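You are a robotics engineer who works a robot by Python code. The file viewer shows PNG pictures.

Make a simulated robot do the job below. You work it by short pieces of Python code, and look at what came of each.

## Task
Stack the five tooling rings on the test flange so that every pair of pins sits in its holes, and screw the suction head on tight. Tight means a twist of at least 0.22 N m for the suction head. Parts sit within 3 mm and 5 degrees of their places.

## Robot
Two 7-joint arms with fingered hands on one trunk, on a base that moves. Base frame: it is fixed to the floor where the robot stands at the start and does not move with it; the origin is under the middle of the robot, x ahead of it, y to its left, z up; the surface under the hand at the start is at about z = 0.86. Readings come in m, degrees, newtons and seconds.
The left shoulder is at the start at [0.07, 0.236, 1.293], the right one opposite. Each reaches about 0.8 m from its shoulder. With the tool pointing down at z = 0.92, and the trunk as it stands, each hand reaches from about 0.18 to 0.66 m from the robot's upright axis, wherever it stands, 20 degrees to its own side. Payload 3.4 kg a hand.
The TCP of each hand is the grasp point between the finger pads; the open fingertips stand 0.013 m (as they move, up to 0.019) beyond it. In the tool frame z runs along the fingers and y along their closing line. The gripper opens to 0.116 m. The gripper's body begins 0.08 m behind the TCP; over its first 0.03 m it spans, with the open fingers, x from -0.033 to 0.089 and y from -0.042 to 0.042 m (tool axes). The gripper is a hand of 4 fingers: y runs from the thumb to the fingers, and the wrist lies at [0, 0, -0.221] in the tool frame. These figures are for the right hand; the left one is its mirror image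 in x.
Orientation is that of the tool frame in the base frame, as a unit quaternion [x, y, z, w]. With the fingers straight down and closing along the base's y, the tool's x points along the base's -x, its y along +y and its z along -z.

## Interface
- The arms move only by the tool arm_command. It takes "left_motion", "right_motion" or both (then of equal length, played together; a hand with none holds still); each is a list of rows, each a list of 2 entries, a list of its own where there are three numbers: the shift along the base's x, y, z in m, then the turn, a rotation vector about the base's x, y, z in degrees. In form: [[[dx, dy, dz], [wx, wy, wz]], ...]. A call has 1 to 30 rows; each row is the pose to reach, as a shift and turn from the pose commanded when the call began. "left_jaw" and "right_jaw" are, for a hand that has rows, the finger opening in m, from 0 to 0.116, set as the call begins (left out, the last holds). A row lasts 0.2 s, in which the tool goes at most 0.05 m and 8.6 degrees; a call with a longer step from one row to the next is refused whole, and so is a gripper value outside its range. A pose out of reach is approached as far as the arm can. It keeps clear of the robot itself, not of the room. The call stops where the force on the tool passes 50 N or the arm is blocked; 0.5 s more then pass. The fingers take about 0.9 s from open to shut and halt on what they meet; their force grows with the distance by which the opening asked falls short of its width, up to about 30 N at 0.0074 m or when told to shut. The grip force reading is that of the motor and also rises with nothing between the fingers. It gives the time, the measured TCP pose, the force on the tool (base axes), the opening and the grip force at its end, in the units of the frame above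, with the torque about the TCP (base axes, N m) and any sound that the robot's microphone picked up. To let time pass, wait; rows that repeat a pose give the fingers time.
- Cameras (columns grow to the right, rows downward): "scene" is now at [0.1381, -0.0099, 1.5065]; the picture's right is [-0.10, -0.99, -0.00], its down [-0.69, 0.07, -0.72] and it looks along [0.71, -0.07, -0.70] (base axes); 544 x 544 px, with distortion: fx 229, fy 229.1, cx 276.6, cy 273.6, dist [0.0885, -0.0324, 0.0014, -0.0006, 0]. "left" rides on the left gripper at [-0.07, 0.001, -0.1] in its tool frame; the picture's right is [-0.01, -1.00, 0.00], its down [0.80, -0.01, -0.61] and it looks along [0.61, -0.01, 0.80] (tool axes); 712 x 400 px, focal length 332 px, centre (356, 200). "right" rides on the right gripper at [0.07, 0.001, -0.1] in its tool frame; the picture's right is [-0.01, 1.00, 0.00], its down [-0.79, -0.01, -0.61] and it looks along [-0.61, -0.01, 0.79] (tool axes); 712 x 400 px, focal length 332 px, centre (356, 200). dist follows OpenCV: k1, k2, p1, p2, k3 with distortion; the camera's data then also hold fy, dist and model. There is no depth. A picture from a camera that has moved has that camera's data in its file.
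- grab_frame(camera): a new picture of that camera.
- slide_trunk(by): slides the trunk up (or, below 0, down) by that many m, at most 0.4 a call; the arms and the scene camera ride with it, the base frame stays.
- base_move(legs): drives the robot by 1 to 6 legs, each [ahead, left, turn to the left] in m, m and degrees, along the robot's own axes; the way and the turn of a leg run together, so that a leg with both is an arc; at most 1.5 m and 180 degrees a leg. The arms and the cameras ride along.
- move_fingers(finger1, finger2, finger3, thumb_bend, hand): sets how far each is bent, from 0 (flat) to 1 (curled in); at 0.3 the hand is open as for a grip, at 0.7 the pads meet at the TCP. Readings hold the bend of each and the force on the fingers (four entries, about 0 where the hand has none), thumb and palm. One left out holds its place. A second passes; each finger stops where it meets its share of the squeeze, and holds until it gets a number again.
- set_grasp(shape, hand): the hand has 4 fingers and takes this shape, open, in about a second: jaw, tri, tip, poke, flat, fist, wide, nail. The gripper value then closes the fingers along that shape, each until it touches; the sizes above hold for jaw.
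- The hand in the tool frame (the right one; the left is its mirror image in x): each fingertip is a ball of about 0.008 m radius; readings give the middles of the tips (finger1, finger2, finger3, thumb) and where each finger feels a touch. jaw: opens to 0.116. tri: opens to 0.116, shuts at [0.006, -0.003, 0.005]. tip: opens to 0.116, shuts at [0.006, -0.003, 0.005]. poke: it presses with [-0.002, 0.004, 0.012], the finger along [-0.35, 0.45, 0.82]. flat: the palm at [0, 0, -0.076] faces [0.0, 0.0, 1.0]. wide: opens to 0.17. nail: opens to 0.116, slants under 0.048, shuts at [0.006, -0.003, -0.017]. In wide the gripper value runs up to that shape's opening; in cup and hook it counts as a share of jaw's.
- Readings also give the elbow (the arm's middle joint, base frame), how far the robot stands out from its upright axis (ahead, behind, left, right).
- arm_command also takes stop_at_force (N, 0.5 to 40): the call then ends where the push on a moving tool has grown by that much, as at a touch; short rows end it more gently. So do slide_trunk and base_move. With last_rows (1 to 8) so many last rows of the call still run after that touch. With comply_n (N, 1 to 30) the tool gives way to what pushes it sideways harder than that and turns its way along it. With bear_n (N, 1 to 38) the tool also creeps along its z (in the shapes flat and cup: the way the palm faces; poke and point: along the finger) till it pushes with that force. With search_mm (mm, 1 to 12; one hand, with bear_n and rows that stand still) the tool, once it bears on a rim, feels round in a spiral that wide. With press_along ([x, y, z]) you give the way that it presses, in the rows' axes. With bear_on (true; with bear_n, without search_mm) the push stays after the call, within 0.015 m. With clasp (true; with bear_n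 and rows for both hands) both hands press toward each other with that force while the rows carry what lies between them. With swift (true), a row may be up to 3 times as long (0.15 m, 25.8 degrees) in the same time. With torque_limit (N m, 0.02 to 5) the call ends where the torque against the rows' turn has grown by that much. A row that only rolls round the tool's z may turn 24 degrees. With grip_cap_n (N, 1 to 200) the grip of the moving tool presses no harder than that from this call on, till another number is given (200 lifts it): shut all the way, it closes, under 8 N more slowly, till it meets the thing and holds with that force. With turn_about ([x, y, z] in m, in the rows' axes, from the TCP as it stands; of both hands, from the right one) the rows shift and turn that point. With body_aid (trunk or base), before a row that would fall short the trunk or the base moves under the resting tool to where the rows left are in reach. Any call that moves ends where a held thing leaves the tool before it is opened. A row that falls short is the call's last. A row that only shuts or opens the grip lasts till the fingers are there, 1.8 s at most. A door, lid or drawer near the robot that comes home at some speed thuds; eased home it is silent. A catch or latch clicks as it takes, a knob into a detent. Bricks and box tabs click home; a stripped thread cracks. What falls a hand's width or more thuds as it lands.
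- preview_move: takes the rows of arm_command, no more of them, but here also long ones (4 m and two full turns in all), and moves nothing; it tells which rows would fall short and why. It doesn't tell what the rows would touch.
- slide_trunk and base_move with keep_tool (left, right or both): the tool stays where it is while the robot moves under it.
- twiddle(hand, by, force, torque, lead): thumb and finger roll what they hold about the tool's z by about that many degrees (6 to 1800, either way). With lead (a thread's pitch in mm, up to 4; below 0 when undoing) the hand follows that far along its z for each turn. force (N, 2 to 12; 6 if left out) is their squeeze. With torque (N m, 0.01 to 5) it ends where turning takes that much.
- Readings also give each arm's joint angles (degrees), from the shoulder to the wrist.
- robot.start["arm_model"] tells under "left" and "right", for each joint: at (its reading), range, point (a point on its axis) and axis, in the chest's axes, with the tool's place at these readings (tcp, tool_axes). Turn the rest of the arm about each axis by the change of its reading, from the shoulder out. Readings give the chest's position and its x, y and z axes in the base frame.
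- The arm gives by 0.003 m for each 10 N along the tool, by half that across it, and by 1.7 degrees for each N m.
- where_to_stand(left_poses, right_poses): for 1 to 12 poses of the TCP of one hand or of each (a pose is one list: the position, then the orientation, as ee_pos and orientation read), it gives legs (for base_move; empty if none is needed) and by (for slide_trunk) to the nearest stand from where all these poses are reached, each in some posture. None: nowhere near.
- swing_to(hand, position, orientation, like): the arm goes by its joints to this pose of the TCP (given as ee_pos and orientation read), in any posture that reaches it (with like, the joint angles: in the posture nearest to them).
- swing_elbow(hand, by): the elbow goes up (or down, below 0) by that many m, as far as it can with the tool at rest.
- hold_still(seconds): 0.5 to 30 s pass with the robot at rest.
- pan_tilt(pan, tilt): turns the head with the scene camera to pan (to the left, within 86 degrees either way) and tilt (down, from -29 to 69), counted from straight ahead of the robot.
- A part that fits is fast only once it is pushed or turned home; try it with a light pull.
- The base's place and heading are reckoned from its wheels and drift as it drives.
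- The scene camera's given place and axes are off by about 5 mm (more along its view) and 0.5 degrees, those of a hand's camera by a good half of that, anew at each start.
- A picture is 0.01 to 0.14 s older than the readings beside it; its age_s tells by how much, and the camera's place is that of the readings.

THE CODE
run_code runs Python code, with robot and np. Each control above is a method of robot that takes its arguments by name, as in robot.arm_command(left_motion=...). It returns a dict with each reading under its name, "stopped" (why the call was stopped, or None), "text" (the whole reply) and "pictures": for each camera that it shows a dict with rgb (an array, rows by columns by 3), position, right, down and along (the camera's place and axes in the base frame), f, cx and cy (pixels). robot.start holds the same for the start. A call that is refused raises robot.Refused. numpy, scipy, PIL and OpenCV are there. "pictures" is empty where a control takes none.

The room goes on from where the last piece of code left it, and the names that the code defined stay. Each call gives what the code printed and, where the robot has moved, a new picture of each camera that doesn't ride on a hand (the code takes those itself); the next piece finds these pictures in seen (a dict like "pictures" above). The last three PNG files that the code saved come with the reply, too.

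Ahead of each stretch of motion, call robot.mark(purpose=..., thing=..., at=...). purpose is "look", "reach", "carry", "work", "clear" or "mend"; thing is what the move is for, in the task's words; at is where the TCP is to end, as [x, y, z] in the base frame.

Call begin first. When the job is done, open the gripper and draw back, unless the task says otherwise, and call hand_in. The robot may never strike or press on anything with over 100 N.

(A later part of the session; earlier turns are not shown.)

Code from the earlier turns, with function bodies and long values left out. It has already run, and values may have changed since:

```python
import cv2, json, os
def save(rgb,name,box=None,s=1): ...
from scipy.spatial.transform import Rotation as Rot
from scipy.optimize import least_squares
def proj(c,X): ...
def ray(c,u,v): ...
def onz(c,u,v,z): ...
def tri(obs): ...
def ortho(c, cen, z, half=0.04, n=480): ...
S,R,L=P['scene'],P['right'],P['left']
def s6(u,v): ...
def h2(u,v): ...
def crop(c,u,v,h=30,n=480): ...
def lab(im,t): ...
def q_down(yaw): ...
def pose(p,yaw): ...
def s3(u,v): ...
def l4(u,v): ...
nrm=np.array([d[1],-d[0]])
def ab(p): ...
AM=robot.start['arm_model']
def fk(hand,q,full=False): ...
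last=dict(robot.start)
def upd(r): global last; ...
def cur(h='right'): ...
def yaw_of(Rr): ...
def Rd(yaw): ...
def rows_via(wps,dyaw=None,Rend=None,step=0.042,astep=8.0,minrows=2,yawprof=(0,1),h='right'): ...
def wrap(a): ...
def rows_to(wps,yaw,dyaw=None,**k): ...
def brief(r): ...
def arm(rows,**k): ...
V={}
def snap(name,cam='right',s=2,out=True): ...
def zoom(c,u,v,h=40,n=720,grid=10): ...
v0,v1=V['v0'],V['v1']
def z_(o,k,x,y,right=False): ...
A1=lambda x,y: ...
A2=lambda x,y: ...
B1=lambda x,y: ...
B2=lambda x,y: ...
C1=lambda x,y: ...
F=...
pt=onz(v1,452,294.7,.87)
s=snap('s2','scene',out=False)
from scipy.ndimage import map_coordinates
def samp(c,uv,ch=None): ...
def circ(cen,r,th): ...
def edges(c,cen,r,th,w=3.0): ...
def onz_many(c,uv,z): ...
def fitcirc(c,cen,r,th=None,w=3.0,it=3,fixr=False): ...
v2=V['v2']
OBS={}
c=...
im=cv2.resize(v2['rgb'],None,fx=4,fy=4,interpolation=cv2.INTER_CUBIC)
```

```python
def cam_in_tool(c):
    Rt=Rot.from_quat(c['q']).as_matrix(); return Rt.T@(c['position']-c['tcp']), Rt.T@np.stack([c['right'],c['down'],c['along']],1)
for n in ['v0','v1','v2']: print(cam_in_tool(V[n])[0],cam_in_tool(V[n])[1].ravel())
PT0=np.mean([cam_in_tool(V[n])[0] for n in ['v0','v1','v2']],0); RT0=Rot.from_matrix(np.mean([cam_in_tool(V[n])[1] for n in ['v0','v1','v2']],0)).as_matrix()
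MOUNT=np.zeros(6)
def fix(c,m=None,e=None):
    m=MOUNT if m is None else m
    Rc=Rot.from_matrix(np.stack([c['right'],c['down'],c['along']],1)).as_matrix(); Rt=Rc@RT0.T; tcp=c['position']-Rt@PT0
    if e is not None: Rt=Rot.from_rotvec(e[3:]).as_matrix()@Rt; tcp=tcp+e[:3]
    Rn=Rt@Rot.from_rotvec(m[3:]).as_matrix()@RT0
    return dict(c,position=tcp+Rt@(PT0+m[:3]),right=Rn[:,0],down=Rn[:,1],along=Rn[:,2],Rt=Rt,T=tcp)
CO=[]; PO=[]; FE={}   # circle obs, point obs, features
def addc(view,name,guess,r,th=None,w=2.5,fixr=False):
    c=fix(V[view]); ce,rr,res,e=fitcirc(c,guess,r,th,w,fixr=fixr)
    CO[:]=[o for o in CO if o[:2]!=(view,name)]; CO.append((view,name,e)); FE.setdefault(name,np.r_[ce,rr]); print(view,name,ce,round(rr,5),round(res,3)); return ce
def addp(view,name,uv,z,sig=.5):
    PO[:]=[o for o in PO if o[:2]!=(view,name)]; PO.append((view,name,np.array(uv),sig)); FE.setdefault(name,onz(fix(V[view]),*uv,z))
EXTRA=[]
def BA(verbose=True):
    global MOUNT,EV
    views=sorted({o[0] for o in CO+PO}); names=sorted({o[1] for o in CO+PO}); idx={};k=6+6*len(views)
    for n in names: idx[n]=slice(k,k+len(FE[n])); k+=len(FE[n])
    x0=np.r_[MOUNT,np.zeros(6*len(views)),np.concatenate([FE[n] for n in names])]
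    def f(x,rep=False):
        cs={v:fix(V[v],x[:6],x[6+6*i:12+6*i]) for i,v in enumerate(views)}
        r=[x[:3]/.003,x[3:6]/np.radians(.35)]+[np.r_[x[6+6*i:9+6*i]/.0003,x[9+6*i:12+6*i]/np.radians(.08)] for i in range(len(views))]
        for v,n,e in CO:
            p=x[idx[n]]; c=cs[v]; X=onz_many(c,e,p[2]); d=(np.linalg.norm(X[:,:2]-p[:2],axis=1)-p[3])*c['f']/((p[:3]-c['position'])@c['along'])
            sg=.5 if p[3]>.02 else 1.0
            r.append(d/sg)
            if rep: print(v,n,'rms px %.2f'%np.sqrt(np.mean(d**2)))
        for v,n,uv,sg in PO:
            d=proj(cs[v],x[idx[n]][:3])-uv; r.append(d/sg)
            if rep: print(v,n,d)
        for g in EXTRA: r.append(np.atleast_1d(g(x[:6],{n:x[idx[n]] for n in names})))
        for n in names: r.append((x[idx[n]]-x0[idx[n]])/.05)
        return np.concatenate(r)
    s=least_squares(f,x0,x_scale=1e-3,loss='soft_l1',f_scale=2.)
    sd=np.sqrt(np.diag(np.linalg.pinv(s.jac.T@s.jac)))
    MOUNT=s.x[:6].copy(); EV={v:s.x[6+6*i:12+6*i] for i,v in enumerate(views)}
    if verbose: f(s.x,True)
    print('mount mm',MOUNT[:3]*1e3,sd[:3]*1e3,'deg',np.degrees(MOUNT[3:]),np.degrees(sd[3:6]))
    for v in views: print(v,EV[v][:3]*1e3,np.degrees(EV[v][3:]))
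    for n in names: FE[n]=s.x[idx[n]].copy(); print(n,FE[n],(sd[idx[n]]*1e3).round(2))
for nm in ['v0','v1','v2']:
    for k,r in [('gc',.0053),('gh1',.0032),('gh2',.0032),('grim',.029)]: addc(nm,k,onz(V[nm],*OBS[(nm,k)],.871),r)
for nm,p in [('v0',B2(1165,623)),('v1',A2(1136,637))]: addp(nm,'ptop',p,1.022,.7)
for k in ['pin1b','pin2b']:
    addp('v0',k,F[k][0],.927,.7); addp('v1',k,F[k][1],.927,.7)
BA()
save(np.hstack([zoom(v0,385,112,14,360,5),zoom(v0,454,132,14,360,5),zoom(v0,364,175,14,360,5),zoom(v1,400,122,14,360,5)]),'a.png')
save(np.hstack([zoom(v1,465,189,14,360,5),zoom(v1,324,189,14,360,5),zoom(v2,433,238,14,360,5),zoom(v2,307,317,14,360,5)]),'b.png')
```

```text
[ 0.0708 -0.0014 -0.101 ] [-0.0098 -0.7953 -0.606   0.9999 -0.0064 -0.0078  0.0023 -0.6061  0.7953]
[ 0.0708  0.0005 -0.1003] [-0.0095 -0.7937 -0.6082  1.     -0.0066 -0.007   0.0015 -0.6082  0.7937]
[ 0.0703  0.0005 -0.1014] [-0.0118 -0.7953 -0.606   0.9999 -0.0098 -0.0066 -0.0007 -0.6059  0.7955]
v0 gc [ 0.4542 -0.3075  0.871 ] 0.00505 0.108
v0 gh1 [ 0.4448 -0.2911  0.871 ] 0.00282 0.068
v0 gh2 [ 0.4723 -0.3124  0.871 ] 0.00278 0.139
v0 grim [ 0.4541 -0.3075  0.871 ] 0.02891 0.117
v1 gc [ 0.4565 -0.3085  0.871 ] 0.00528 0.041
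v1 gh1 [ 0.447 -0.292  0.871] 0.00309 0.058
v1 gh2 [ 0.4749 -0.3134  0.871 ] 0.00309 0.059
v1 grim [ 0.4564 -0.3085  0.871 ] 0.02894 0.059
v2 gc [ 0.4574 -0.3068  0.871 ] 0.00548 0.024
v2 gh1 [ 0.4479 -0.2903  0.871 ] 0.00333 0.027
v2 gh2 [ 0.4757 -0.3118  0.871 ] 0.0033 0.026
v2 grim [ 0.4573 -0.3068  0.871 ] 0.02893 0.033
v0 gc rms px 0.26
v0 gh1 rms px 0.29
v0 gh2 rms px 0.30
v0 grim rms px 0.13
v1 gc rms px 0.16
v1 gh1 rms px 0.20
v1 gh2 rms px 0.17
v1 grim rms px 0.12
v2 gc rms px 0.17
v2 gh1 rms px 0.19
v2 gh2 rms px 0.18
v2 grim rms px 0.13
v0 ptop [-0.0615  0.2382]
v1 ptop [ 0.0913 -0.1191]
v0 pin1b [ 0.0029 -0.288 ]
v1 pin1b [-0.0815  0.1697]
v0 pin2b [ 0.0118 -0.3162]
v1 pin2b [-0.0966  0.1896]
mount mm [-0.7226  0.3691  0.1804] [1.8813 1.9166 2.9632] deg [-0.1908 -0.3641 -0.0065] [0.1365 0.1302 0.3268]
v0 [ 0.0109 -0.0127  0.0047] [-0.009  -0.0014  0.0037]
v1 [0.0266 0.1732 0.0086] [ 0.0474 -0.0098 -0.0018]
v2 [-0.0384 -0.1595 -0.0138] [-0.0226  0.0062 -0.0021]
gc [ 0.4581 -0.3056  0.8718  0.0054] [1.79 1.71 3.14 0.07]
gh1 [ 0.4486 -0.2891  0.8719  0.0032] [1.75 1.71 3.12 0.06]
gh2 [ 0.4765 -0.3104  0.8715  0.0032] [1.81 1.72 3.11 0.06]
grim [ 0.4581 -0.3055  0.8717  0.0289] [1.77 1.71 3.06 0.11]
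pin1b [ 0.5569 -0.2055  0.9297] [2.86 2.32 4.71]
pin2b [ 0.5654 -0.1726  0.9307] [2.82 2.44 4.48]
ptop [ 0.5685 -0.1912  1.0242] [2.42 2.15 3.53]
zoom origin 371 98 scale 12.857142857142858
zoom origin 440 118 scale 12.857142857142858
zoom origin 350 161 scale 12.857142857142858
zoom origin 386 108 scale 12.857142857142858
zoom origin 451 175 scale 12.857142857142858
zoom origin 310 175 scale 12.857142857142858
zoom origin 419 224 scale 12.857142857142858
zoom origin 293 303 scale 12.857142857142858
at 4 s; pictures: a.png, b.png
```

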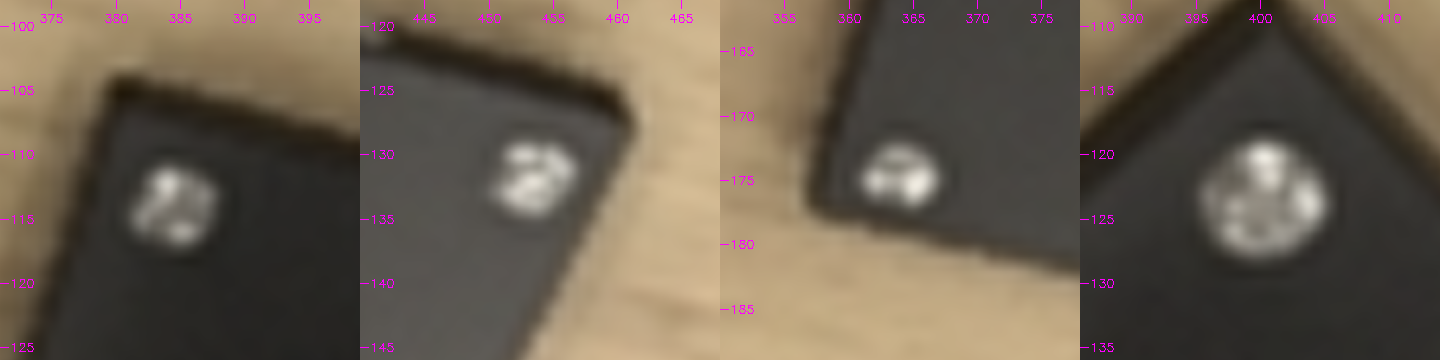

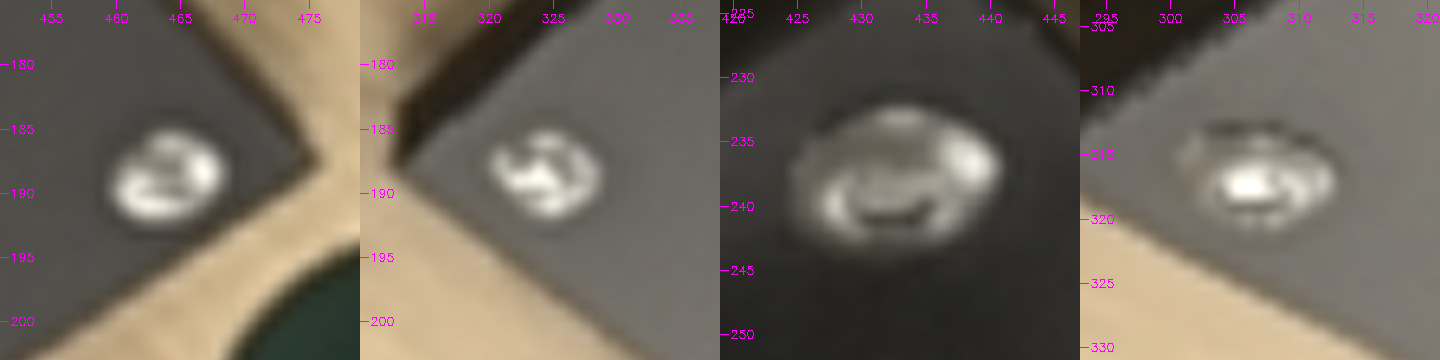

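```python
c=fix(v2); print('T',c['T'],'reading',v2['tcp'])
pt=FE['grim'][:3]+0.0289*np.array([-np.cos(np.radians(30)),-np.sin(np.radians(30)),0])
for t in [0,.008,.01,.012]: print(t,(proj(c,pt-[0,0,t])+.5)*4-[720,200])
d=FE['grim'][:2]-c['T'][:2]; print(d)
d=np.array([0.0015,0.0005])
rows=[[[d[0]*k,d[1]*k,z],[0,0,0]] for k,z in [(.5,-.012),(1,-.026),(1,-.034)]]
r=arm(rows)
r=arm([[[0,0,-.002*(i+1)],[0,0,0]] for i in range(6)],stop_at_force=2.0)
print(r['right_finger forces'],r['right_fingertips'])
c=snap('v3'); print(fix(c)['T'])
```

```text
T [ 0.4562 -0.3058  0.9159] reading [ 0.4564 -0.3065  0.9155]
0 [699.4449  84.7006]
0.008 [699.8885  62.8276]
0.01 [699.9936  57.6501]
0.012 [700.0964  52.5816]
[0.0019 0.0002]
t 5.5 stopped None pos [0.455, -0.3061, 0.8893] yaw 29.91 tilt [ 0.53 -0.21] F [0.0, 0.8, -0.1] T [0.03, 0.01, -0.02] w 0.0813 gf 0.0 q [-65.6, 146.3, 16.6, 97.0, -64.1, 32.2, 95.2] elbow [0.2923, -0.3816, 1.3605]
  >> right hand out of reach, approached as far as the arm can: row 3 (row 3: joint 1, 2 at its end (1 is at the shoulder); short by 0.009 m and 0.0 degrees)
  >> right joints allow a turn about the tool's z of: [80.0, -260.0]
t 6.1 stopped None pos [0.4559, -0.3062, 0.8893] yaw 29.91 tilt [ 0.53 -0.21] F [-0.2, -0.3, -0.5] T [0.03, -0.02, -0.02] w 0.0813 gf 0.1 q [-65.6, 146.2, 16.5, 97.0, -64.3, 32.0, 95.3] elbow [0.2923, -0.3816, 1.3605]
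  >> right hand out of reach, approached as far as the arm can: row 2 (row 2: joint 1, 2 at its end (1 is at the shoulder); short by 0.004 m and 0.0 degrees)
  >> right joints allow a turn about the tool's z of: [80.0, -260.0]
[0.0, 0.1, 0.0, 0.0, 0.0, 0.0] [[0.0189, 0.0488, 0.005], [-0.0193, 0.0483, 0.004], [-0.0184, -0.0484, 0.0051], [0.0192, -0.0493, 0.0046]]
[ 0.4552 -0.3071  0.8898]
at 6 s; pictures: scene, v3.png
```

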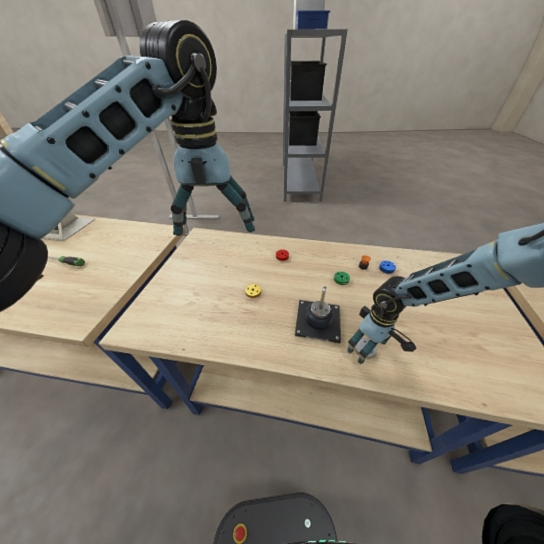

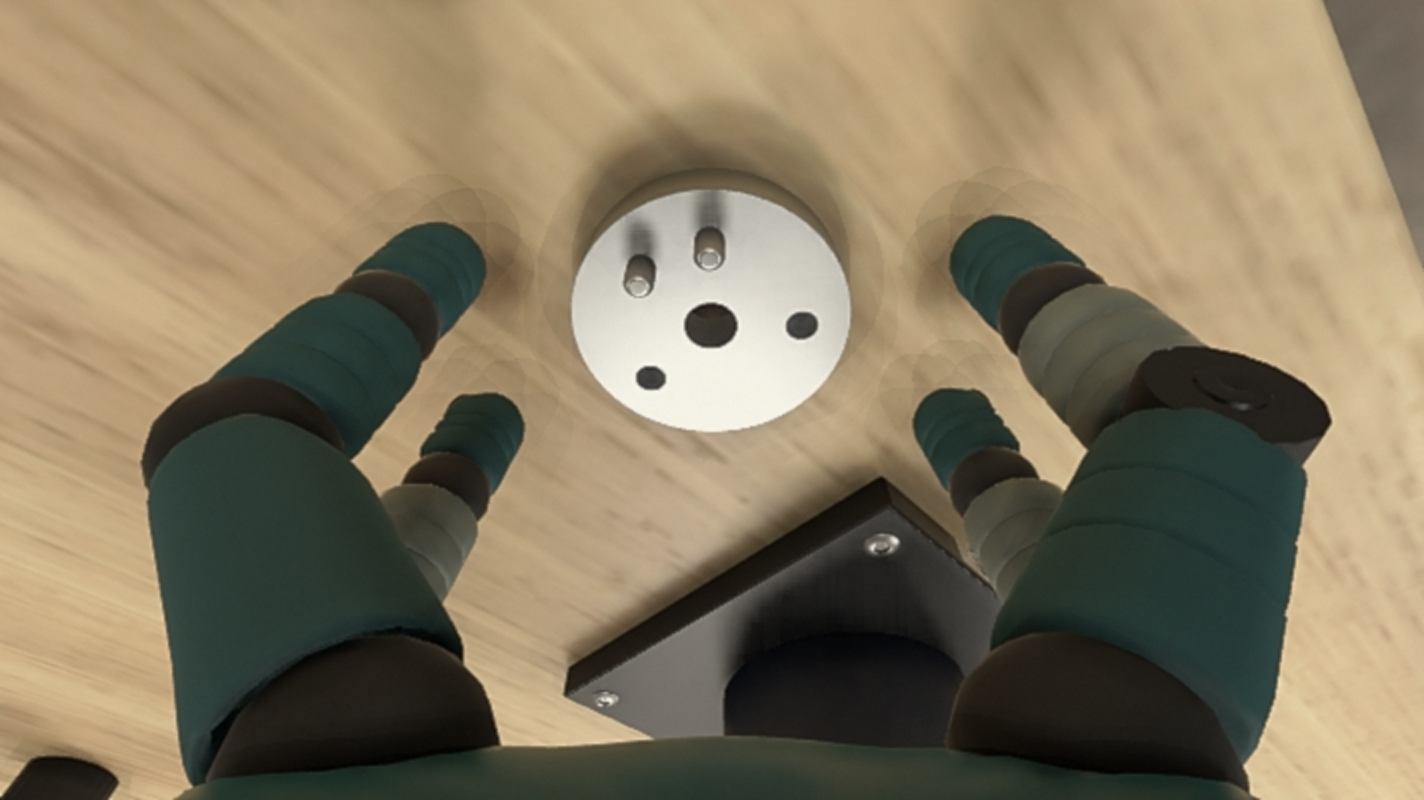

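```python
r=upd(robot.slide_trunk(by=-0.1,keep_tool='right')); brief(r); print(r['chest position'],r['left_ee_pos'])
c=snap('v4',out=False); print(fix(c)['T'])
print(robot.preview_move(right_motion=[[[0.002,0,-.02],[0,0,0]],[[0,0,.18],[0,0,0]],[[0.11,0.115,.18],[0,0,113]],[[0.11,0.115,.04],[0,0,113]]])['text'])
for n in ['v3','v4']:
    for k in ['gc','gh1','gh2','grim']: addc(n,k,FE[k][:3],FE[k][3],w=4)
BA(False)
```

```text
t 8.2 stopped None pos [0.4556, -0.3062, 0.8895] yaw 29.91 tilt [ 0.53 -0.21] F [0.0, 0.0, -1.0] T [-0.01, -0.03, 0.01] w 0.0813 gf 0.1 q [-47.3, 141.9, 14.9, 105.8, -60.3, 43.1, 92.4] elbow [0.2503, -0.3983, 1.3235]
[0.0052, 0.0003, 1.194] [0.5391, 0.0665, 1.1685]
[ 0.455 -0.307  0.89 ]
right hand would fall short: row 3, 4 (row 3: joint 1, 2 at its end (1 is at the shoulder); short by 0.012 m and 7.0 degrees; another posture of the arm reaches the last pose; with body_aid the robot looks for a place from which the rows are in reach)
right fingertips at the last pose, as now bent (base frame): [[0.551, -0.242, 0.923], [0.52, -0.219, 0.924], [0.58, -0.141, 0.924], [0.61, -0.164, 0.924]]
v3 gc [ 0.4576 -0.3066  0.8718] 0.00548 0.027
v3 gh1 [ 0.4481 -0.2902  0.8719] 0.00332 0.027
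v3 gh2 [ 0.476  -0.3115  0.8715] 0.00328 0.041
v3 grim [ 0.4576 -0.3065  0.8717] 0.02881 0.031
v4 gc [ 0.4577 -0.3065  0.8718] 0.00548 0.022
v4 gh1 [ 0.4482 -0.2901  0.8719] 0.00334 0.024
v4 gh2 [ 0.476  -0.3113  0.8715] 0.00329 0.032
v4 grim [ 0.4577 -0.3064  0.8717] 0.02883 0.029
mount mm [-0.7862  1.025   0.1931] [1.7381 1.7858 2.9609] deg [-0.0735 -0.2858 -0.0394] [0.1003 0.0975 0.3241]
v0 [ 0.0235 -0.0066  0.0199] [-0.007  -0.0112  0.0049]
v1 [-0.0295  0.095   0.0049] [ 0.027   0.0054 -0.0031]
v2 [-0.2076 -0.7436 -0.1848] [-0.0365  0.0127  0.0005]
v3 [0.1117 0.2532 0.1119] [ 0.0117 -0.0103  0.0011]
v4 [0.0936 0.1509 0.042 ] [ 0.0065 -0.0045 -0.0022]
gc [ 0.4578 -0.3058  0.8712  0.0055] [1.71 1.59 3.03 0.04]
gh1 [ 0.4482 -0.2893  0.8712  0.0033] [1.66 1.59 3.03 0.04]
gh2 [ 0.4761 -0.3107  0.871   0.0033] [1.73 1.6  3.02 0.04]
grim [ 0.4577 -0.3058  0.8711  0.0289] [1.69 1.59 3.   0.09]
pin1b [ 0.5564 -0.2056  0.9292] [2.79 2.25 4.7 ]
pin2b [ 0.565  -0.1726  0.9301] [2.74 2.38 4.47]
ptop [ 0.568  -0.1911  1.0238] [2.34 2.07 3.52]
at 8 s; pictures: scene
```

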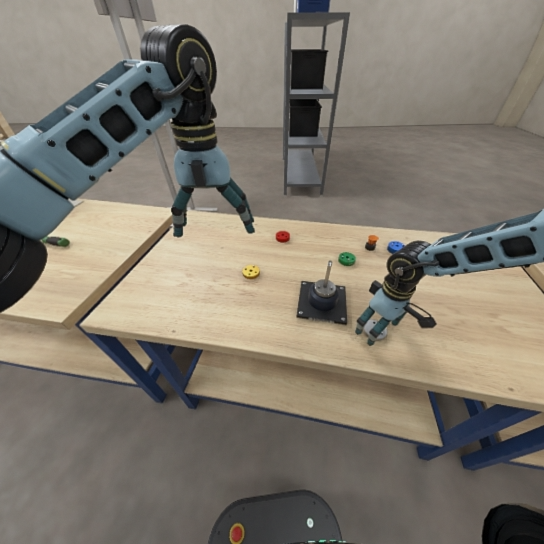

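```python
LIM=np.array(AM['right']['range'])
def ik(p,Rm,q0,ez=None):
    def f(q):
        t,Rq,pp,_=fk('right',q,True)
        r=np.r_[(t-p)*1e3,Rot.from_matrix(Rq@Rm.T).as_rotvec(degrees=True)*3,(q-q0)*1e-3]
        return r if ez is None else np.r_[r,(pp[3][2]-ez)*100]
    s=least_squares(f,q0,bounds=(LIM[:,0]-40,LIM[:,1]+40)); return s.x,np.linalg.norm(s.fun[:6]),fk('right',s.x,True)[2][3]
q0=np.array(last['right_joint angles']); ch=np.array([0.003,0,1.193])
for nm,p,yaw in [('pick',[0.457,-0.307,0.875],30),('up',[0.457,-0.307,1.05],30),('above',[0.568,-0.191,1.06],143),('seat',[0.568,-0.191,0.94],143)]:
    q=q0.copy(); q[6]-=yaw-30
    for ez in [.13,.08,.03,-.02,-.07]:
        q,e,el=ik(np.array(p)-ch,Rd(yaw).as_matrix(),q,ez); print(nm,ez,q.round(0),round(e,1),(el+ch).round(3))
```

```text
pick 0.13 [-50. 147.  11. 103. -52.  38.  87.] 0.0 [ 0.266 -0.378  1.323]
pick 0.08 [-58. 131.  29. 103. -74.  53.  97.] 0.0 [ 0.243 -0.433  1.273]
pick 0.03 [-73. 120.  51. 103. -86.  65.  99.] 0.0 [ 0.225 -0.46   1.223]
pick -0.02 [-97. 115.  81. 103. -96.  76.  99.] 0.0 [ 0.211 -0.47   1.173]
pick -0.07 [-106.  115.   92.  103.  -99.   80.   99.] 0.1 [ 0.207 -0.47   1.156]
up 0.13 [-36. 126.  35. 104. -63.  78.  92.] 0.0 [ 0.19  -0.445  1.323]
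up 0.08 [-52. 118.  58. 104. -73.  88.  97.] 0.0 [ 0.197 -0.466  1.273]
up 0.03 [-78. 114.  89. 104. -83.  98.  99.] 0.0 [ 0.205 -0.472  1.223]
up -0.02 [-104.  117.  120.  104.  -92.  109.   99.] 0.0 [ 0.217 -0.466  1.173]
up -0.07 [-106.  118.  123.  104.  -93.  110.   99.] 0.2 [ 0.218 -0.465  1.168]
above 0.13 [-56. 157.  47.  69. -50.  79. -23.] 0.0 [ 0.296 -0.322  1.323]
above 0.08 [-70. 150.  72.  69. -71.  90. -17.] 0.0 [ 0.307 -0.349  1.273]
above 0.03 [-84. 149.  97.  69. -89. 101. -15.] 0.0 [ 0.316 -0.353  1.223]
above -0.02 [ -98.  153.  121.   69. -107.  113.  -16.] 0.0 [ 0.324 -0.338  1.173]
above -0.07 [-106.  159.  137.   69. -122.  120.  -20.] 0.0 [ 0.327 -0.316  1.142]
seat 0.13 [-56. 180.   8.  72.  -8.  53. -44.] 0.0 [ 0.312 -0.23   1.323]
seat 0.08 [-68. 157.  45.  72. -56.  65. -20.] 0.0 [ 0.317 -0.324  1.273]
seat 0.03 [-81. 149.  69.  72. -77.  77. -15.] 0.0 [ 0.317 -0.352  1.223]
seat -0.02 [-95. 147.  92.  72. -94.  88. -14.] 0.0 [ 0.314 -0.359  1.173]
seat -0.07 [-106.  149.  110.   72. -107.   96.  -16.] 0.0 [ 0.311 -0.353  1.135]
at 8 s; pictures: none, as the robot has not moved
```

```python
TH=np.degrees(np.arctan2(nrm[1],nrm[0]))
def stand(a0,bs,phi):
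    ph=np.radians(phi); b0=bs-(0.0667*np.sin(ph)-0.235*np.cos(ph)); return np.r_[a0*nrm+b0*d_,TH+phi]
d_=np.array([-nrm[1],nrm[0]])
def to_here(st,p):
    here=np.array(last['robot x, y, heading'])
    l=Rot.from_euler('z',-st[2],degrees=True).apply(np.r_[np.array(p[:2])-st[:2],0])
    w=Rot.from_euler('z',here[2],degrees=True).apply(l); return np.array([w[0]+here[0],w[1]+here[1],p[2]])
def pv(seq,pre=()):
    # seq: (stand, world point, yaw relative to robot heading)
    p0,Rc=cur(); y0=yaw_of(Rc)-last['robot x, y, heading'][2]; rows=[[list(map(float,q)),[0,0,0]] for q in pre]
    for st,p,y in seq: rows.append([[float(v) for v in to_here(st,p)-p0],[0,0,float(y-y0)]])
    return robot.preview_move(right_motion=rows)['text'].split('\n')[0]
W={'fl':(0.568,-0.191),'blue':(0.791,-0.528),'green':(0.747,-0.328),'yellow':(0.712,0.021),'red':(0.909,-0.113),'head':(0.785,-0.425)}
def cyc(st,k,y1,y2): return [(st,(*W[k],1.0),y1),(st,(*W[k],.875),y1),(st,(*W[k],1.05),y1),(st,(*W['fl'],1.06),y2),(st,(*W['fl'],.95),y2),(st,(*W['fl'],1.06),y2)]
for phi,bs in [(45,-.22),(40,-.24),(35,-.26),(55,-.22)]:
    st=stand(.165,bs,phi); print(phi,bs,st)
    s0=[(st,(*W['fl'],1.06),90),(st,(*W['fl'],1.06),143),(st,(*W['fl'],.935),143),(st,(*W['fl'],1.06),143)]
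    print(' blue',pv(s0+cyc(st,'blue',30,30),[(0,0,.16)]))
    print(' green',pv(s0+cyc(st,'green',150,5),[(0,0,.16)]))
    print(' head',pv(s0+cyc(st,'head',30,30),[(0,0,.16)]))
    for k,z in [('fl',1.06),('fl',.935),('blue',.875),('blue',1.05),('green',.875),('green',1.05)]:
        out=[]
        for ez in [.15,.1,.05,0]:
            q,e,el=ik(to_here(st,(*W[k],z))-ch,Rd(30).as_matrix(),q0,ez); out.append((ez,q.round(0).astype(int).tolist(),round(e),round(el[2],2)))
        print('   ',k,z,out)
```

```text
45 -0.22 [ 0.1294 -0.1438 28.4482]
 blue every row is in reach
 green every row is in reach
 head every row is in reach
    fl 1.06 [(0.15, [-18, 124, 28, 127, -60, 76, 107], 0, np.float64(0.15)), (0.1, [-33, 114, 46, 127, -68, 86, 112], 0, np.float64(0.1)), (0.05, [-61, 109, 77, 127, -74, 96, 116], 0, np.float64(0.05)), (0, [-96, 110, 114, 127, -80, 106, 118], 0, np.float64(0.0))]
    fl 0.935 [(0.15, [-33, 134, 17, 130, -73, 50, 113], 0, np.float64(0.15)), (0.1, [-41, 121, 28, 130, -82, 62, 116], 0, np.float64(0.1)), (0.05, [-58, 112, 47, 130, -89, 73, 117], 0, np.float64(0.05)), (0, [-88, 107, 80, 130, -94, 83, 117], 0, np.float64(0.0))]
    blue 0.875 [(0.15, [-62, 132, -22, 55, 0, 53, 8], 2, np.float64(0.06)), (0.1, [-62, 132, -21, 54, 0, 54, 8], 1, np.float64(0.06)), (0.05, [-60, 123, -7, 53, -23, 56, 18], 0, np.float64(0.05)), (0, [-79, 104, 51, 53, -70, 70, 32], 0, np.float64(0.0))]
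    blue 1.05 [(0.15, [-39, 141, -37, 55, 0, 72, 8], 0, np.float64(0.14)), (0.1, [-27, 117, 0, 55, -53, 83, 29], 0, np.float64(0.1)), (0.05, [-40, 104, 39, 55, -80, 94, 34], 0, np.float64(0.05)), (0, [-102, 102, 124, 55, -105, 106, 33], 0, np.float64(0.0))]
    green 0.875 [(0.15, [-52, 156, -18, 88, 0, 37, 30], 0, np.float64(0.13)), (0.1, [-48, 131, 4, 87, -49, 46, 61], 0, np.float64(0.1)), (0.05, [-56, 115, 27, 87, -73, 60, 70], 0, np.float64(0.05)), (0, [-83, 106, 65, 87, -87, 71, 72], 0, np.float64(0.0))]
    green 1.05 [(0.15, [-22, 129, 5, 89, -52, 73, 62], 0, np.float64(0.15)), (0.1, [-28, 115, 24, 89, -68, 84, 69], 0, np.float64(0.1)), (0.05, [-51, 106, 56, 89, -80, 94, 72], 0, np.float64(0.05)), (0, [-97, 104, 112, 89, -92, 105, 72], 0, np.float64(0.0))]
40 -0.24 [ 0.1289 -0.1456 23.4482]
 blue every row is in reach
 green every row is in reach
 head every row is in reach
    fl 1.06 [(0.15, [-31, 129, 40, 122, -60, 76, 112], 0, np.float64(0.15)), (0.1, [-47, 121, 60, 122, -68, 86, 117], 0, np.float64(0.1)), (0.05, [-70, 117, 85, 122, -75, 96, 120], 0, np.float64(0.05)), (0, [-94, 119, 112, 122, -82, 106, 122], 0, np.float64(0.0))]
    fl 0.935 [(0.15, [-40, 140, 25, 125, -69, 50, 116], 0, np.float64(0.15)), (0.1, [-51, 128, 39, 125, -80, 62, 120], 0, np.float64(0.1)), (0.05, [-66, 120, 57, 125, -87, 73, 121], 0, np.float64(0.05)), (0, [-89, 116, 81, 125, -94, 83, 121], 0, np.float64(0.0))]
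    blue 0.875 [(0.15, [-68, 138, -15, 50, 0, 56, 15], 2, np.float64(0.05)), (0.1, [-69, 137, -15, 49, 0, 56, 15], 1, np.float64(0.05)), (0.05, [-70, 137, -14, 48, 0, 57, 15], 0, np.float64(0.04)), (0, [-83, 114, 51, 48, -65, 69, 36], 0, np.float64(0.0))]
    blue 1.05 [(0.15, [-46, 145, -29, 50, 0, 74, 15], 0, np.float64(0.13)), (0.1, [-42, 124, 11, 49, -48, 82, 33], 0, np.float64(0.1)), (0.05, [-60, 112, 58, 49, -80, 94, 39], 0, np.float64(0.05)), (0, [-97, 112, 121, 49, -109, 107, 38], 0, np.float64(0.0))]
    green 0.875 [(0.15, [-56, 161, -13, 82, 0, 39, 37], 0, np.float64(0.12)), (0.1, [-55, 141, 8, 82, -40, 46, 62], 0, np.float64(0.1)), (0.05, [-65, 124, 34, 82, -69, 59, 74], 0, np.float64(0.05)), (0, [-86, 116, 67, 82, -85, 71, 77], 0, np.float64(0.0))]
    green 1.05 [(0.15, [-33, 134, 16, 83, -49, 73, 66], 0, np.float64(0.15)), (0.1, [-44, 122, 39, 83, -67, 84, 73], 0, np.float64(0.1)), (0.05, [-65, 114, 70, 83, -80, 94, 76], 0, np.float64(0.05)), (0, [-94, 114, 110, 83, -94, 105, 77], 0, np.float64(0.0))]
35 -0.26 [ 0.128  -0.1484 18.4482]
 blue right hand would fall short: row 7 (row 7: joint 1 at its end (1 is at the shoulder); short by 0.033 m and 0.0 degrees; another posture of the arm reaches the last pose; with body_aid the robot looks for a place from which the rows are in reach)
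 green every row is in reach
 head every row is in reach
    fl 1.06 [(0.15, [-40, 135, 49, 117, -60, 76, 115], 0, np.float64(0.15)), (0.1, [-56, 129, 68, 117, -69, 86, 120], 0, np.float64(0.1)), (0.05, [-74, 126, 89, 117, -76, 96, 124], 0, np.float64(0.05)), (0, [-93, 128, 110, 117, -84, 106, 125], 0, np.float64(0.0))]
    fl 0.935 [(0.15, [-46, 147, 32, 119, -66, 50, 118], 0, np.float64(0.15)), (0.1, [-57, 136, 45, 119, -77, 62, 123], 0, np.float64(0.1)), (0.05, [-71, 129, 62, 119, -86, 73, 125], 0, np.float64(0.05)), (0, [-89, 125, 82, 119, -93, 83, 125], 0, np.float64(0.0))]
    blue 0.875 [(0.15, [-74, 144, -10, 43, 0, 59, 23], 3, np.float64(0.03)), (0.1, [-75, 144, -9, 42, 0, 60, 23], 2, np.float64(0.03)), (0.05, [-76, 143, -9, 40, 0, 61, 23], 1, np.float64(0.03)), (0, [-84, 127, 43, 39, -53, 68, 38], 0, np.float64(0.0))]
    blue 1.05 [(0.15, [-53, 148, -21, 43, 0, 77, 23], 1, np.float64(0.12)), (0.1, [-53, 136, 9, 42, -33, 81, 33], 0, np.float64(0.1)), (0.05, [-69, 122, 66, 42, -78, 94, 42], 0, np.float64(0.05)), (0, [-96, 124, 125, 42, -116, 107, 41], 0, np.float64(0.0))]
    green 0.875 [(0.15, [-60, 166, -8, 76, 0, 43, 44], 1, np.float64(0.11)), (0.1, [-60, 155, 5, 76, -24, 45, 58], 0, np.float64(0.1)), (0.05, [-70, 135, 37, 76, -63, 59, 76], 0, np.float64(0.05)), (0, [-87, 126, 67, 76, -83, 71, 80], 0, np.float64(0.0))]
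    green 1.05 [(0.15, [-42, 142, 22, 77, -45, 73, 69], 0, np.float64(0.15)), (0.1, [-53, 130, 47, 77, -65, 84, 77], 0, np.float64(0.1)), (0.05, [-72, 124, 77, 77, -81, 94, 80], 0, np.float64(0.05)), (0, [-93, 125, 109, 77, -96, 105, 81], 0, np.float64(0.0))]
55 -0.22 [ 0.1183 -0.1811 38.4482]
 blue every row is in reach
 green every row is in reach
 head every row is in reach
    fl 1.06 [(0.15, [-3, 122, 12, 130, -60, 76, 100], 0, np.float64(0.15)), (0.1, [-12, 110, 24, 130, -67, 86, 106], 0, np.float64(0.1)), (0.05, [-38, 101, 54, 130, -73, 96, 109], 0, np.float64(0.05)), (0, [-102, 101, 121, 130, -79, 106, 112], 0, np.float64(0.0))]
    fl 0.935 [(0.15, [-23, 129, 5, 133, -75, 51, 107], 0, np.float64(0.15)), (0.1, [-27, 116, 13, 133, -83, 63, 110], 0, np.float64(0.1)), (0.05, [-39, 105, 28, 133, -89, 73, 111], 0, np.float64(0.05)), (0, [-85, 98, 77, 133, -95, 84, 110], 0, np.float64(0.0))]
    blue 0.875 [(0.15, [-49, 125, -36, 62, 0, 50, -2], 1, np.float64(0.08)), (0.1, [-50, 125, -35, 62, 0, 50, -2], 0, np.float64(0.08)), (0.05, [-28, 107, -23, 61, -46, 57, 19], 0, np.float64(0.05)), (0, [39, 93, -63, 61, -76, 70, 27], 0, np.float64(0.0))]
    blue 1.05 [(0.15, [-14, 129, -41, 63, -26, 72, 11], 0, np.float64(0.15)), (0.1, [7, 114, -29, 63, -59, 83, 23], 0, np.float64(0.1)), (0.05, [28, 102, -29, 63, -81, 94, 28], 0, np.float64(0.05)), (0, [120, 94, -101, 63, -101, 106, 27], 0, np.float64(0.0))]
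    green 0.875 [(0.15, [-47, 149, -26, 93, 0, 34, 21], 0, np.float64(0.14)), (0.1, [-35, 122, -9, 93, -56, 47, 57], 0, np.float64(0.1)), (0.05, [-33, 106, 3, 93, -76, 60, 64], 0, np.float64(0.05)), (0, [-62, 94, 44, 93, -89, 71, 65], 0, np.float64(0.0))]
    green 1.05 [(0.15, [-5, 125, -13, 94, -55, 73, 56], 0, np.float64(0.15)), (0.1, [0, 112, -5, 94, -68, 84, 62], 0, np.float64(0.1)), (0.05, [-1, 100, 6, 94, -80, 94, 65], 0, np.float64(0.05)), (0, [-106, 92, 120, 94, -90, 104, 66], 0, np.float64(0.01))]
at 8 s; pictures: scene
```

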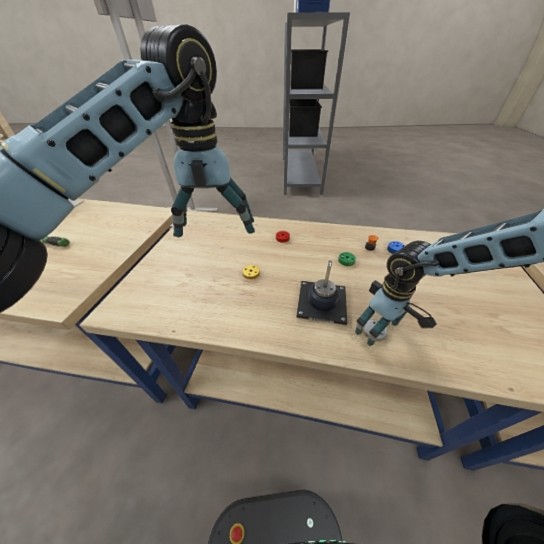

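```python
rows=[[[.002*min(1,(i+1)/2),.0008*min(1,(i+1)/2),z],[0,0,0]] for i,z in enumerate([-.005,-.009,-.012,-.014,-.016,-.018,-.020])]
print(robot.preview_move(right_motion=rows)['text'])
r=arm(rows,stop_at_force=2.0)
print(r['right_finger forces'],r['right_fingertips'])
c=snap('v5'); print(fix(c)['T'])
```

```text
every row is in reach
right fingertips at the last pose, as now bent (base frame): [[0.416, -0.273, 0.863], [0.449, -0.254, 0.864], [0.498, -0.339, 0.864], [0.465, -0.358, 0.864]]
t 10.2 stopped stopped in row 7 (right hand): the force on the tool changed by as much as was asked; the commanded pose now lies on the row's line, as far along as the tool got pos [0.457, -0.3056, 0.8731] yaw 29.91 tilt [ 0.42 -0.24] F [-0.1, -0.9, -0.4] T [0.01, 0.01, 0.02] w 0.0814 gf 0.1 q [-52.7, 137.5, 20.4, 104.2, -67.5, 45.7, 95.8] elbow [0.2525, -0.4147, 1.2999]
  >> right joints allow a turn about the tool's z of: [80.0, -270.0]
  >> stopped in row 7 (right hand): the force on the tool changed by as much as was asked; the commanded pose now lies on the row's line, as far along as the tool got
[0.1, 0.0, 0.0, 0.0, 0.0, 0.1] [[0.0192, 0.0487, 0.0039], [-0.0193, 0.0483, 0.004], [-0.0184, -0.0484, 0.0051], [0.0192, -0.0493, 0.0046]]
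[ 0.4571 -0.3057  0.8725]
at 10 s; pictures: scene, v5.png
```

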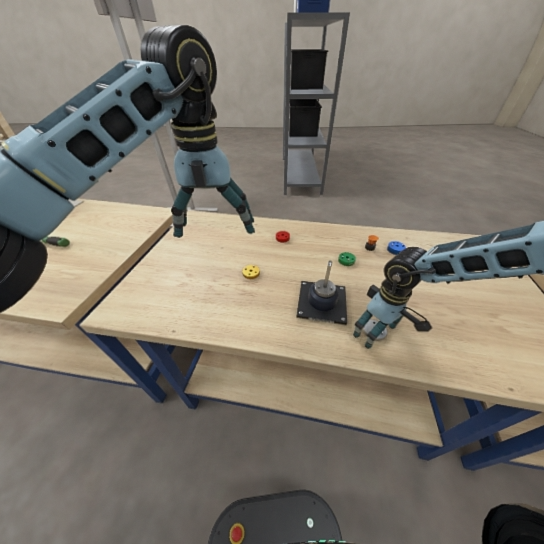

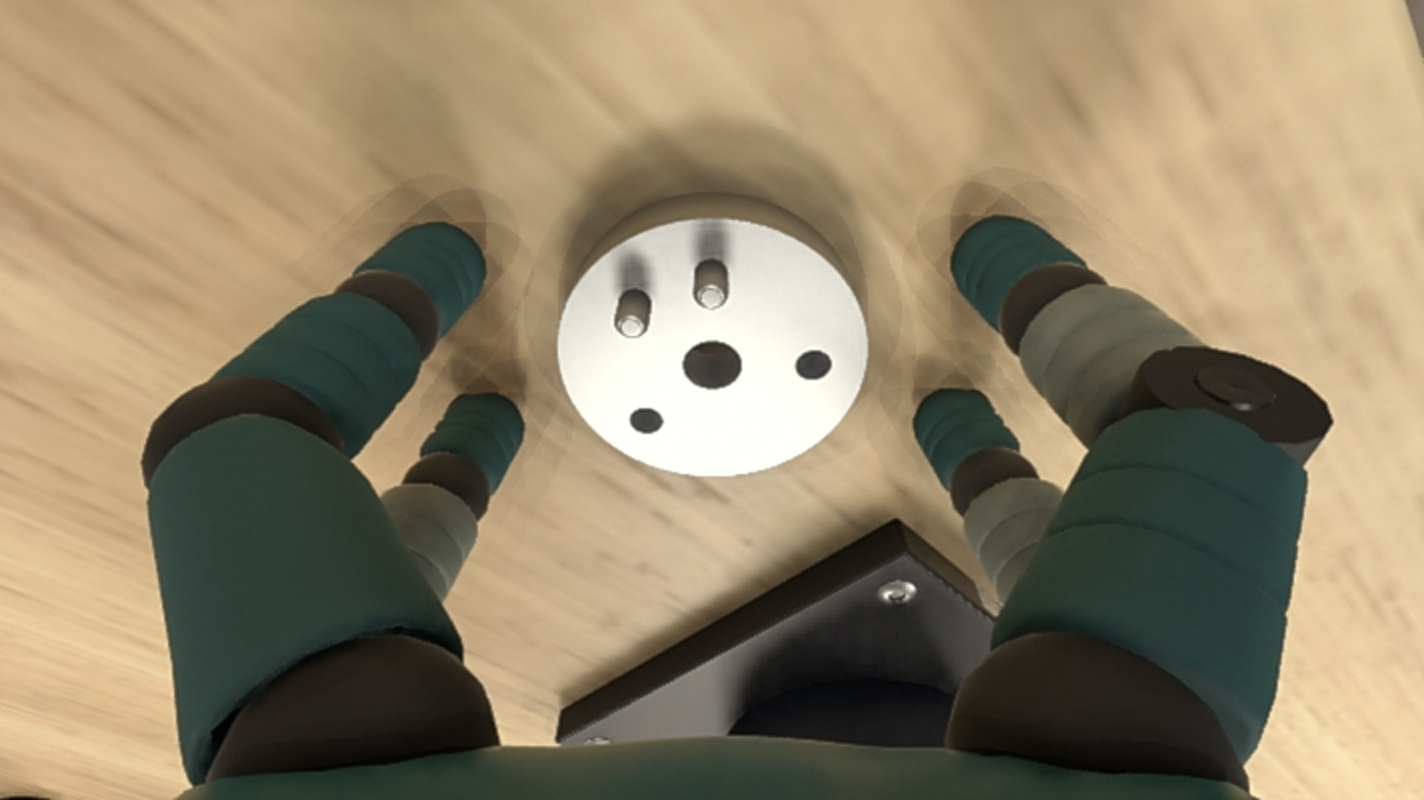

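```python
Z=[[0,0,0],[0,0,0]]
r=arm([Z],right_jaw=0.0,grip_cap_n=16)
print(r['right_finger forces'],r['right_fingertips']); print(r['text'])
c=snap('v6'); print(fix(c)['T'])
```

```text
t 12.1 stopped None pos [0.4568, -0.3058, 0.8741] yaw 30.02 tilt [ 0.5 -0.1] F [-0.4, -0.9, 4.3] T [0.12, 0.07, 0.06] w 0.0435 gf 11.4 q [-52.7, 137.5, 20.5, 104.2, -67.4, 45.7, 95.7] elbow [0.2523, -0.4129, 1.2984]
  >> right joints allow a turn about the tool's z of: [80.0, -270.0]
[2.3, 3.6, 0.9, 0.1, 0.9, 0.1] [[0.018, 0.0299, 0.0054], [-0.0184, 0.0309, 0.004], [-0.0193, -0.0299, 0.0055], [0.0187, -0.0295, 0.0049]]
t: 12.1
left_ee_pos: [0.5387, 0.0666, 1.1683]
left_orientation: [0.0, 1.0, 0.001, -0.001]
left_force: [-0.9, 0.0, 0.2]
left_mean force: [-0.1, 0.03, -0.12]
left_wrist_torque: [-0.01, -0.01, -0.05]
left_width: 0.1158
left_grip_force: 0.0
left_shape: jaw
left_bend: [0.3, 0.3, 0.3, 0.3]
left_finger forces: [0.0, 0.1, 0.0, 0.0, 0.1, 0.1]
left_fingertips: [[-0.0185, 0.0662, 0.0051], [0.0193, 0.0656, 0.0048], [0.0184, -0.0663, 0.0047], [-0.0188, -0.0661, 0.0052]]
left_joint angles: [104.3, 11.0, -73.8, 57.9, -87.8, 113.4, -40.5]
left_elbow: [0.3352, 0.2622, 1.2673]
right_ee_pos: [0.4568, -0.3058, 0.8741]
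right_orientation: [-0.259, 0.966, -0.002, 0.004]
right_force: [-0.4, -0.9, 4.3]
right_mean force: [-0.18, 0.22, 1.51]
right_wrist_torque: [0.12, 0.07, 0.06]
right_width: 0.0435
right_grip_force: 11.4
right_shape: jaw
right_bend: [0.55, 0.54, 0.55, 0.55]
right_finger forces: [2.3, 3.6, 0.9, 0.1, 0.9, 0.1]
right_fingertips: [[0.018, 0.0299, 0.0054], [-0.0184, 0.0309, 0.004], [-0.0193, -0.0299, 0.0055], [0.0187, -0.0295, 0.0049]]
right_touch: [[0.018, 0.0285, 0.0099], [-0.0164, 0.0318, 0.0123], [-0.0155, -0.0236, 0.005], [0.0147, -0.0253, 0.0057]]
right_joint angles: [-52.7, 137.5, 20.5, 104.2, -67.4, 45.7, 95.7]
right_elbow: [0.2523, -0.4129, 1.2984]
right joints allow a turn about the tool's z of: [80.0, -270.0]
trunk travel left (down, up): [-0.701, 0.239]
robot x, y, heading: [0.0029, -0.0002, -0.2]
stands out: [0.635, 0.263, 0.334, 0.49]
chest position: [0.0037, -0.0011, 1.1944]
chest axes: [[1.0, 0.0, -0.0027], [0.0, 1.0, 0.0007], [0.0027, -0.0007, 1.0]]
head pan, tilt: [-5.8, 44.0]
[ 0.4582 -0.3054  0.8747]
at 12 s; pictures: scene, v6.png
```

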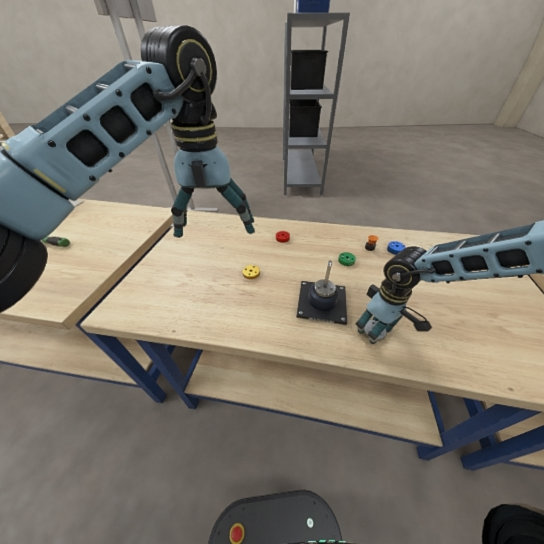

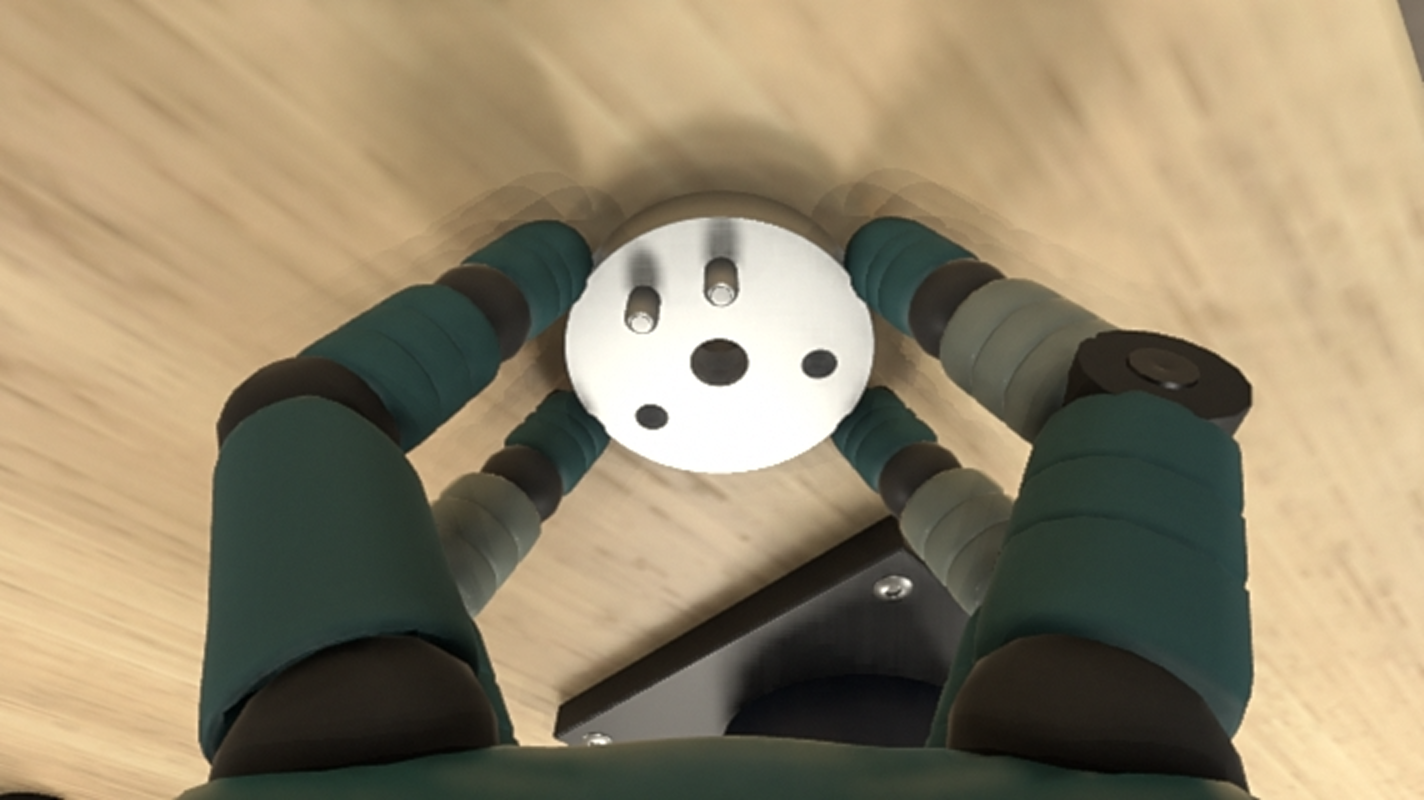

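```python
robot.mark(purpose='carry',thing='grey tooling ring',at=[0.568,-0.191,0.942])
r=arm([[[0,0,z],[0,0,0]] for z in [.001,.002,.003,.006,.012,.022,.032]])
print(r['right_finger forces'],r['right_fingertips'],r.get('right_touch'))
c=snap('v7'); print(fix(c)['T'])
```

```text
t 14.2 stopped None pos [0.4567, -0.3066, 0.9047] yaw 29.91 tilt [ 0.42 -0.24] F [1.0, 0.8, -0.9] T [-0.01, 0.0, 0.02] w 0.0403 gf 16.1 q [-47.2, 136.2, 20.2, 106.1, -65.6, 49.8, 94.7] elbow [0.2373, -0.4154, 1.313]
  >> right joints allow a turn about the tool's z of: [80.0, -270.0]
[14.5, 15.2, 13.5, 0.0, 14.8, 0.0] [[0.0187, 0.0284, 0.0037], [-0.0193, 0.0293, 0.0055], [-0.0191, -0.0264, 0.0036], [0.0191, -0.026, 0.0043]] [[0.016, 0.0252, 0.0037], [-0.0164, 0.0249, 0.0037], [-0.0156, -0.0221, 0.0037], [0.0157, -0.0215, 0.0043]]
[ 0.4569 -0.3065  0.9044]
at 14 s; pictures: scene, v7.png
```

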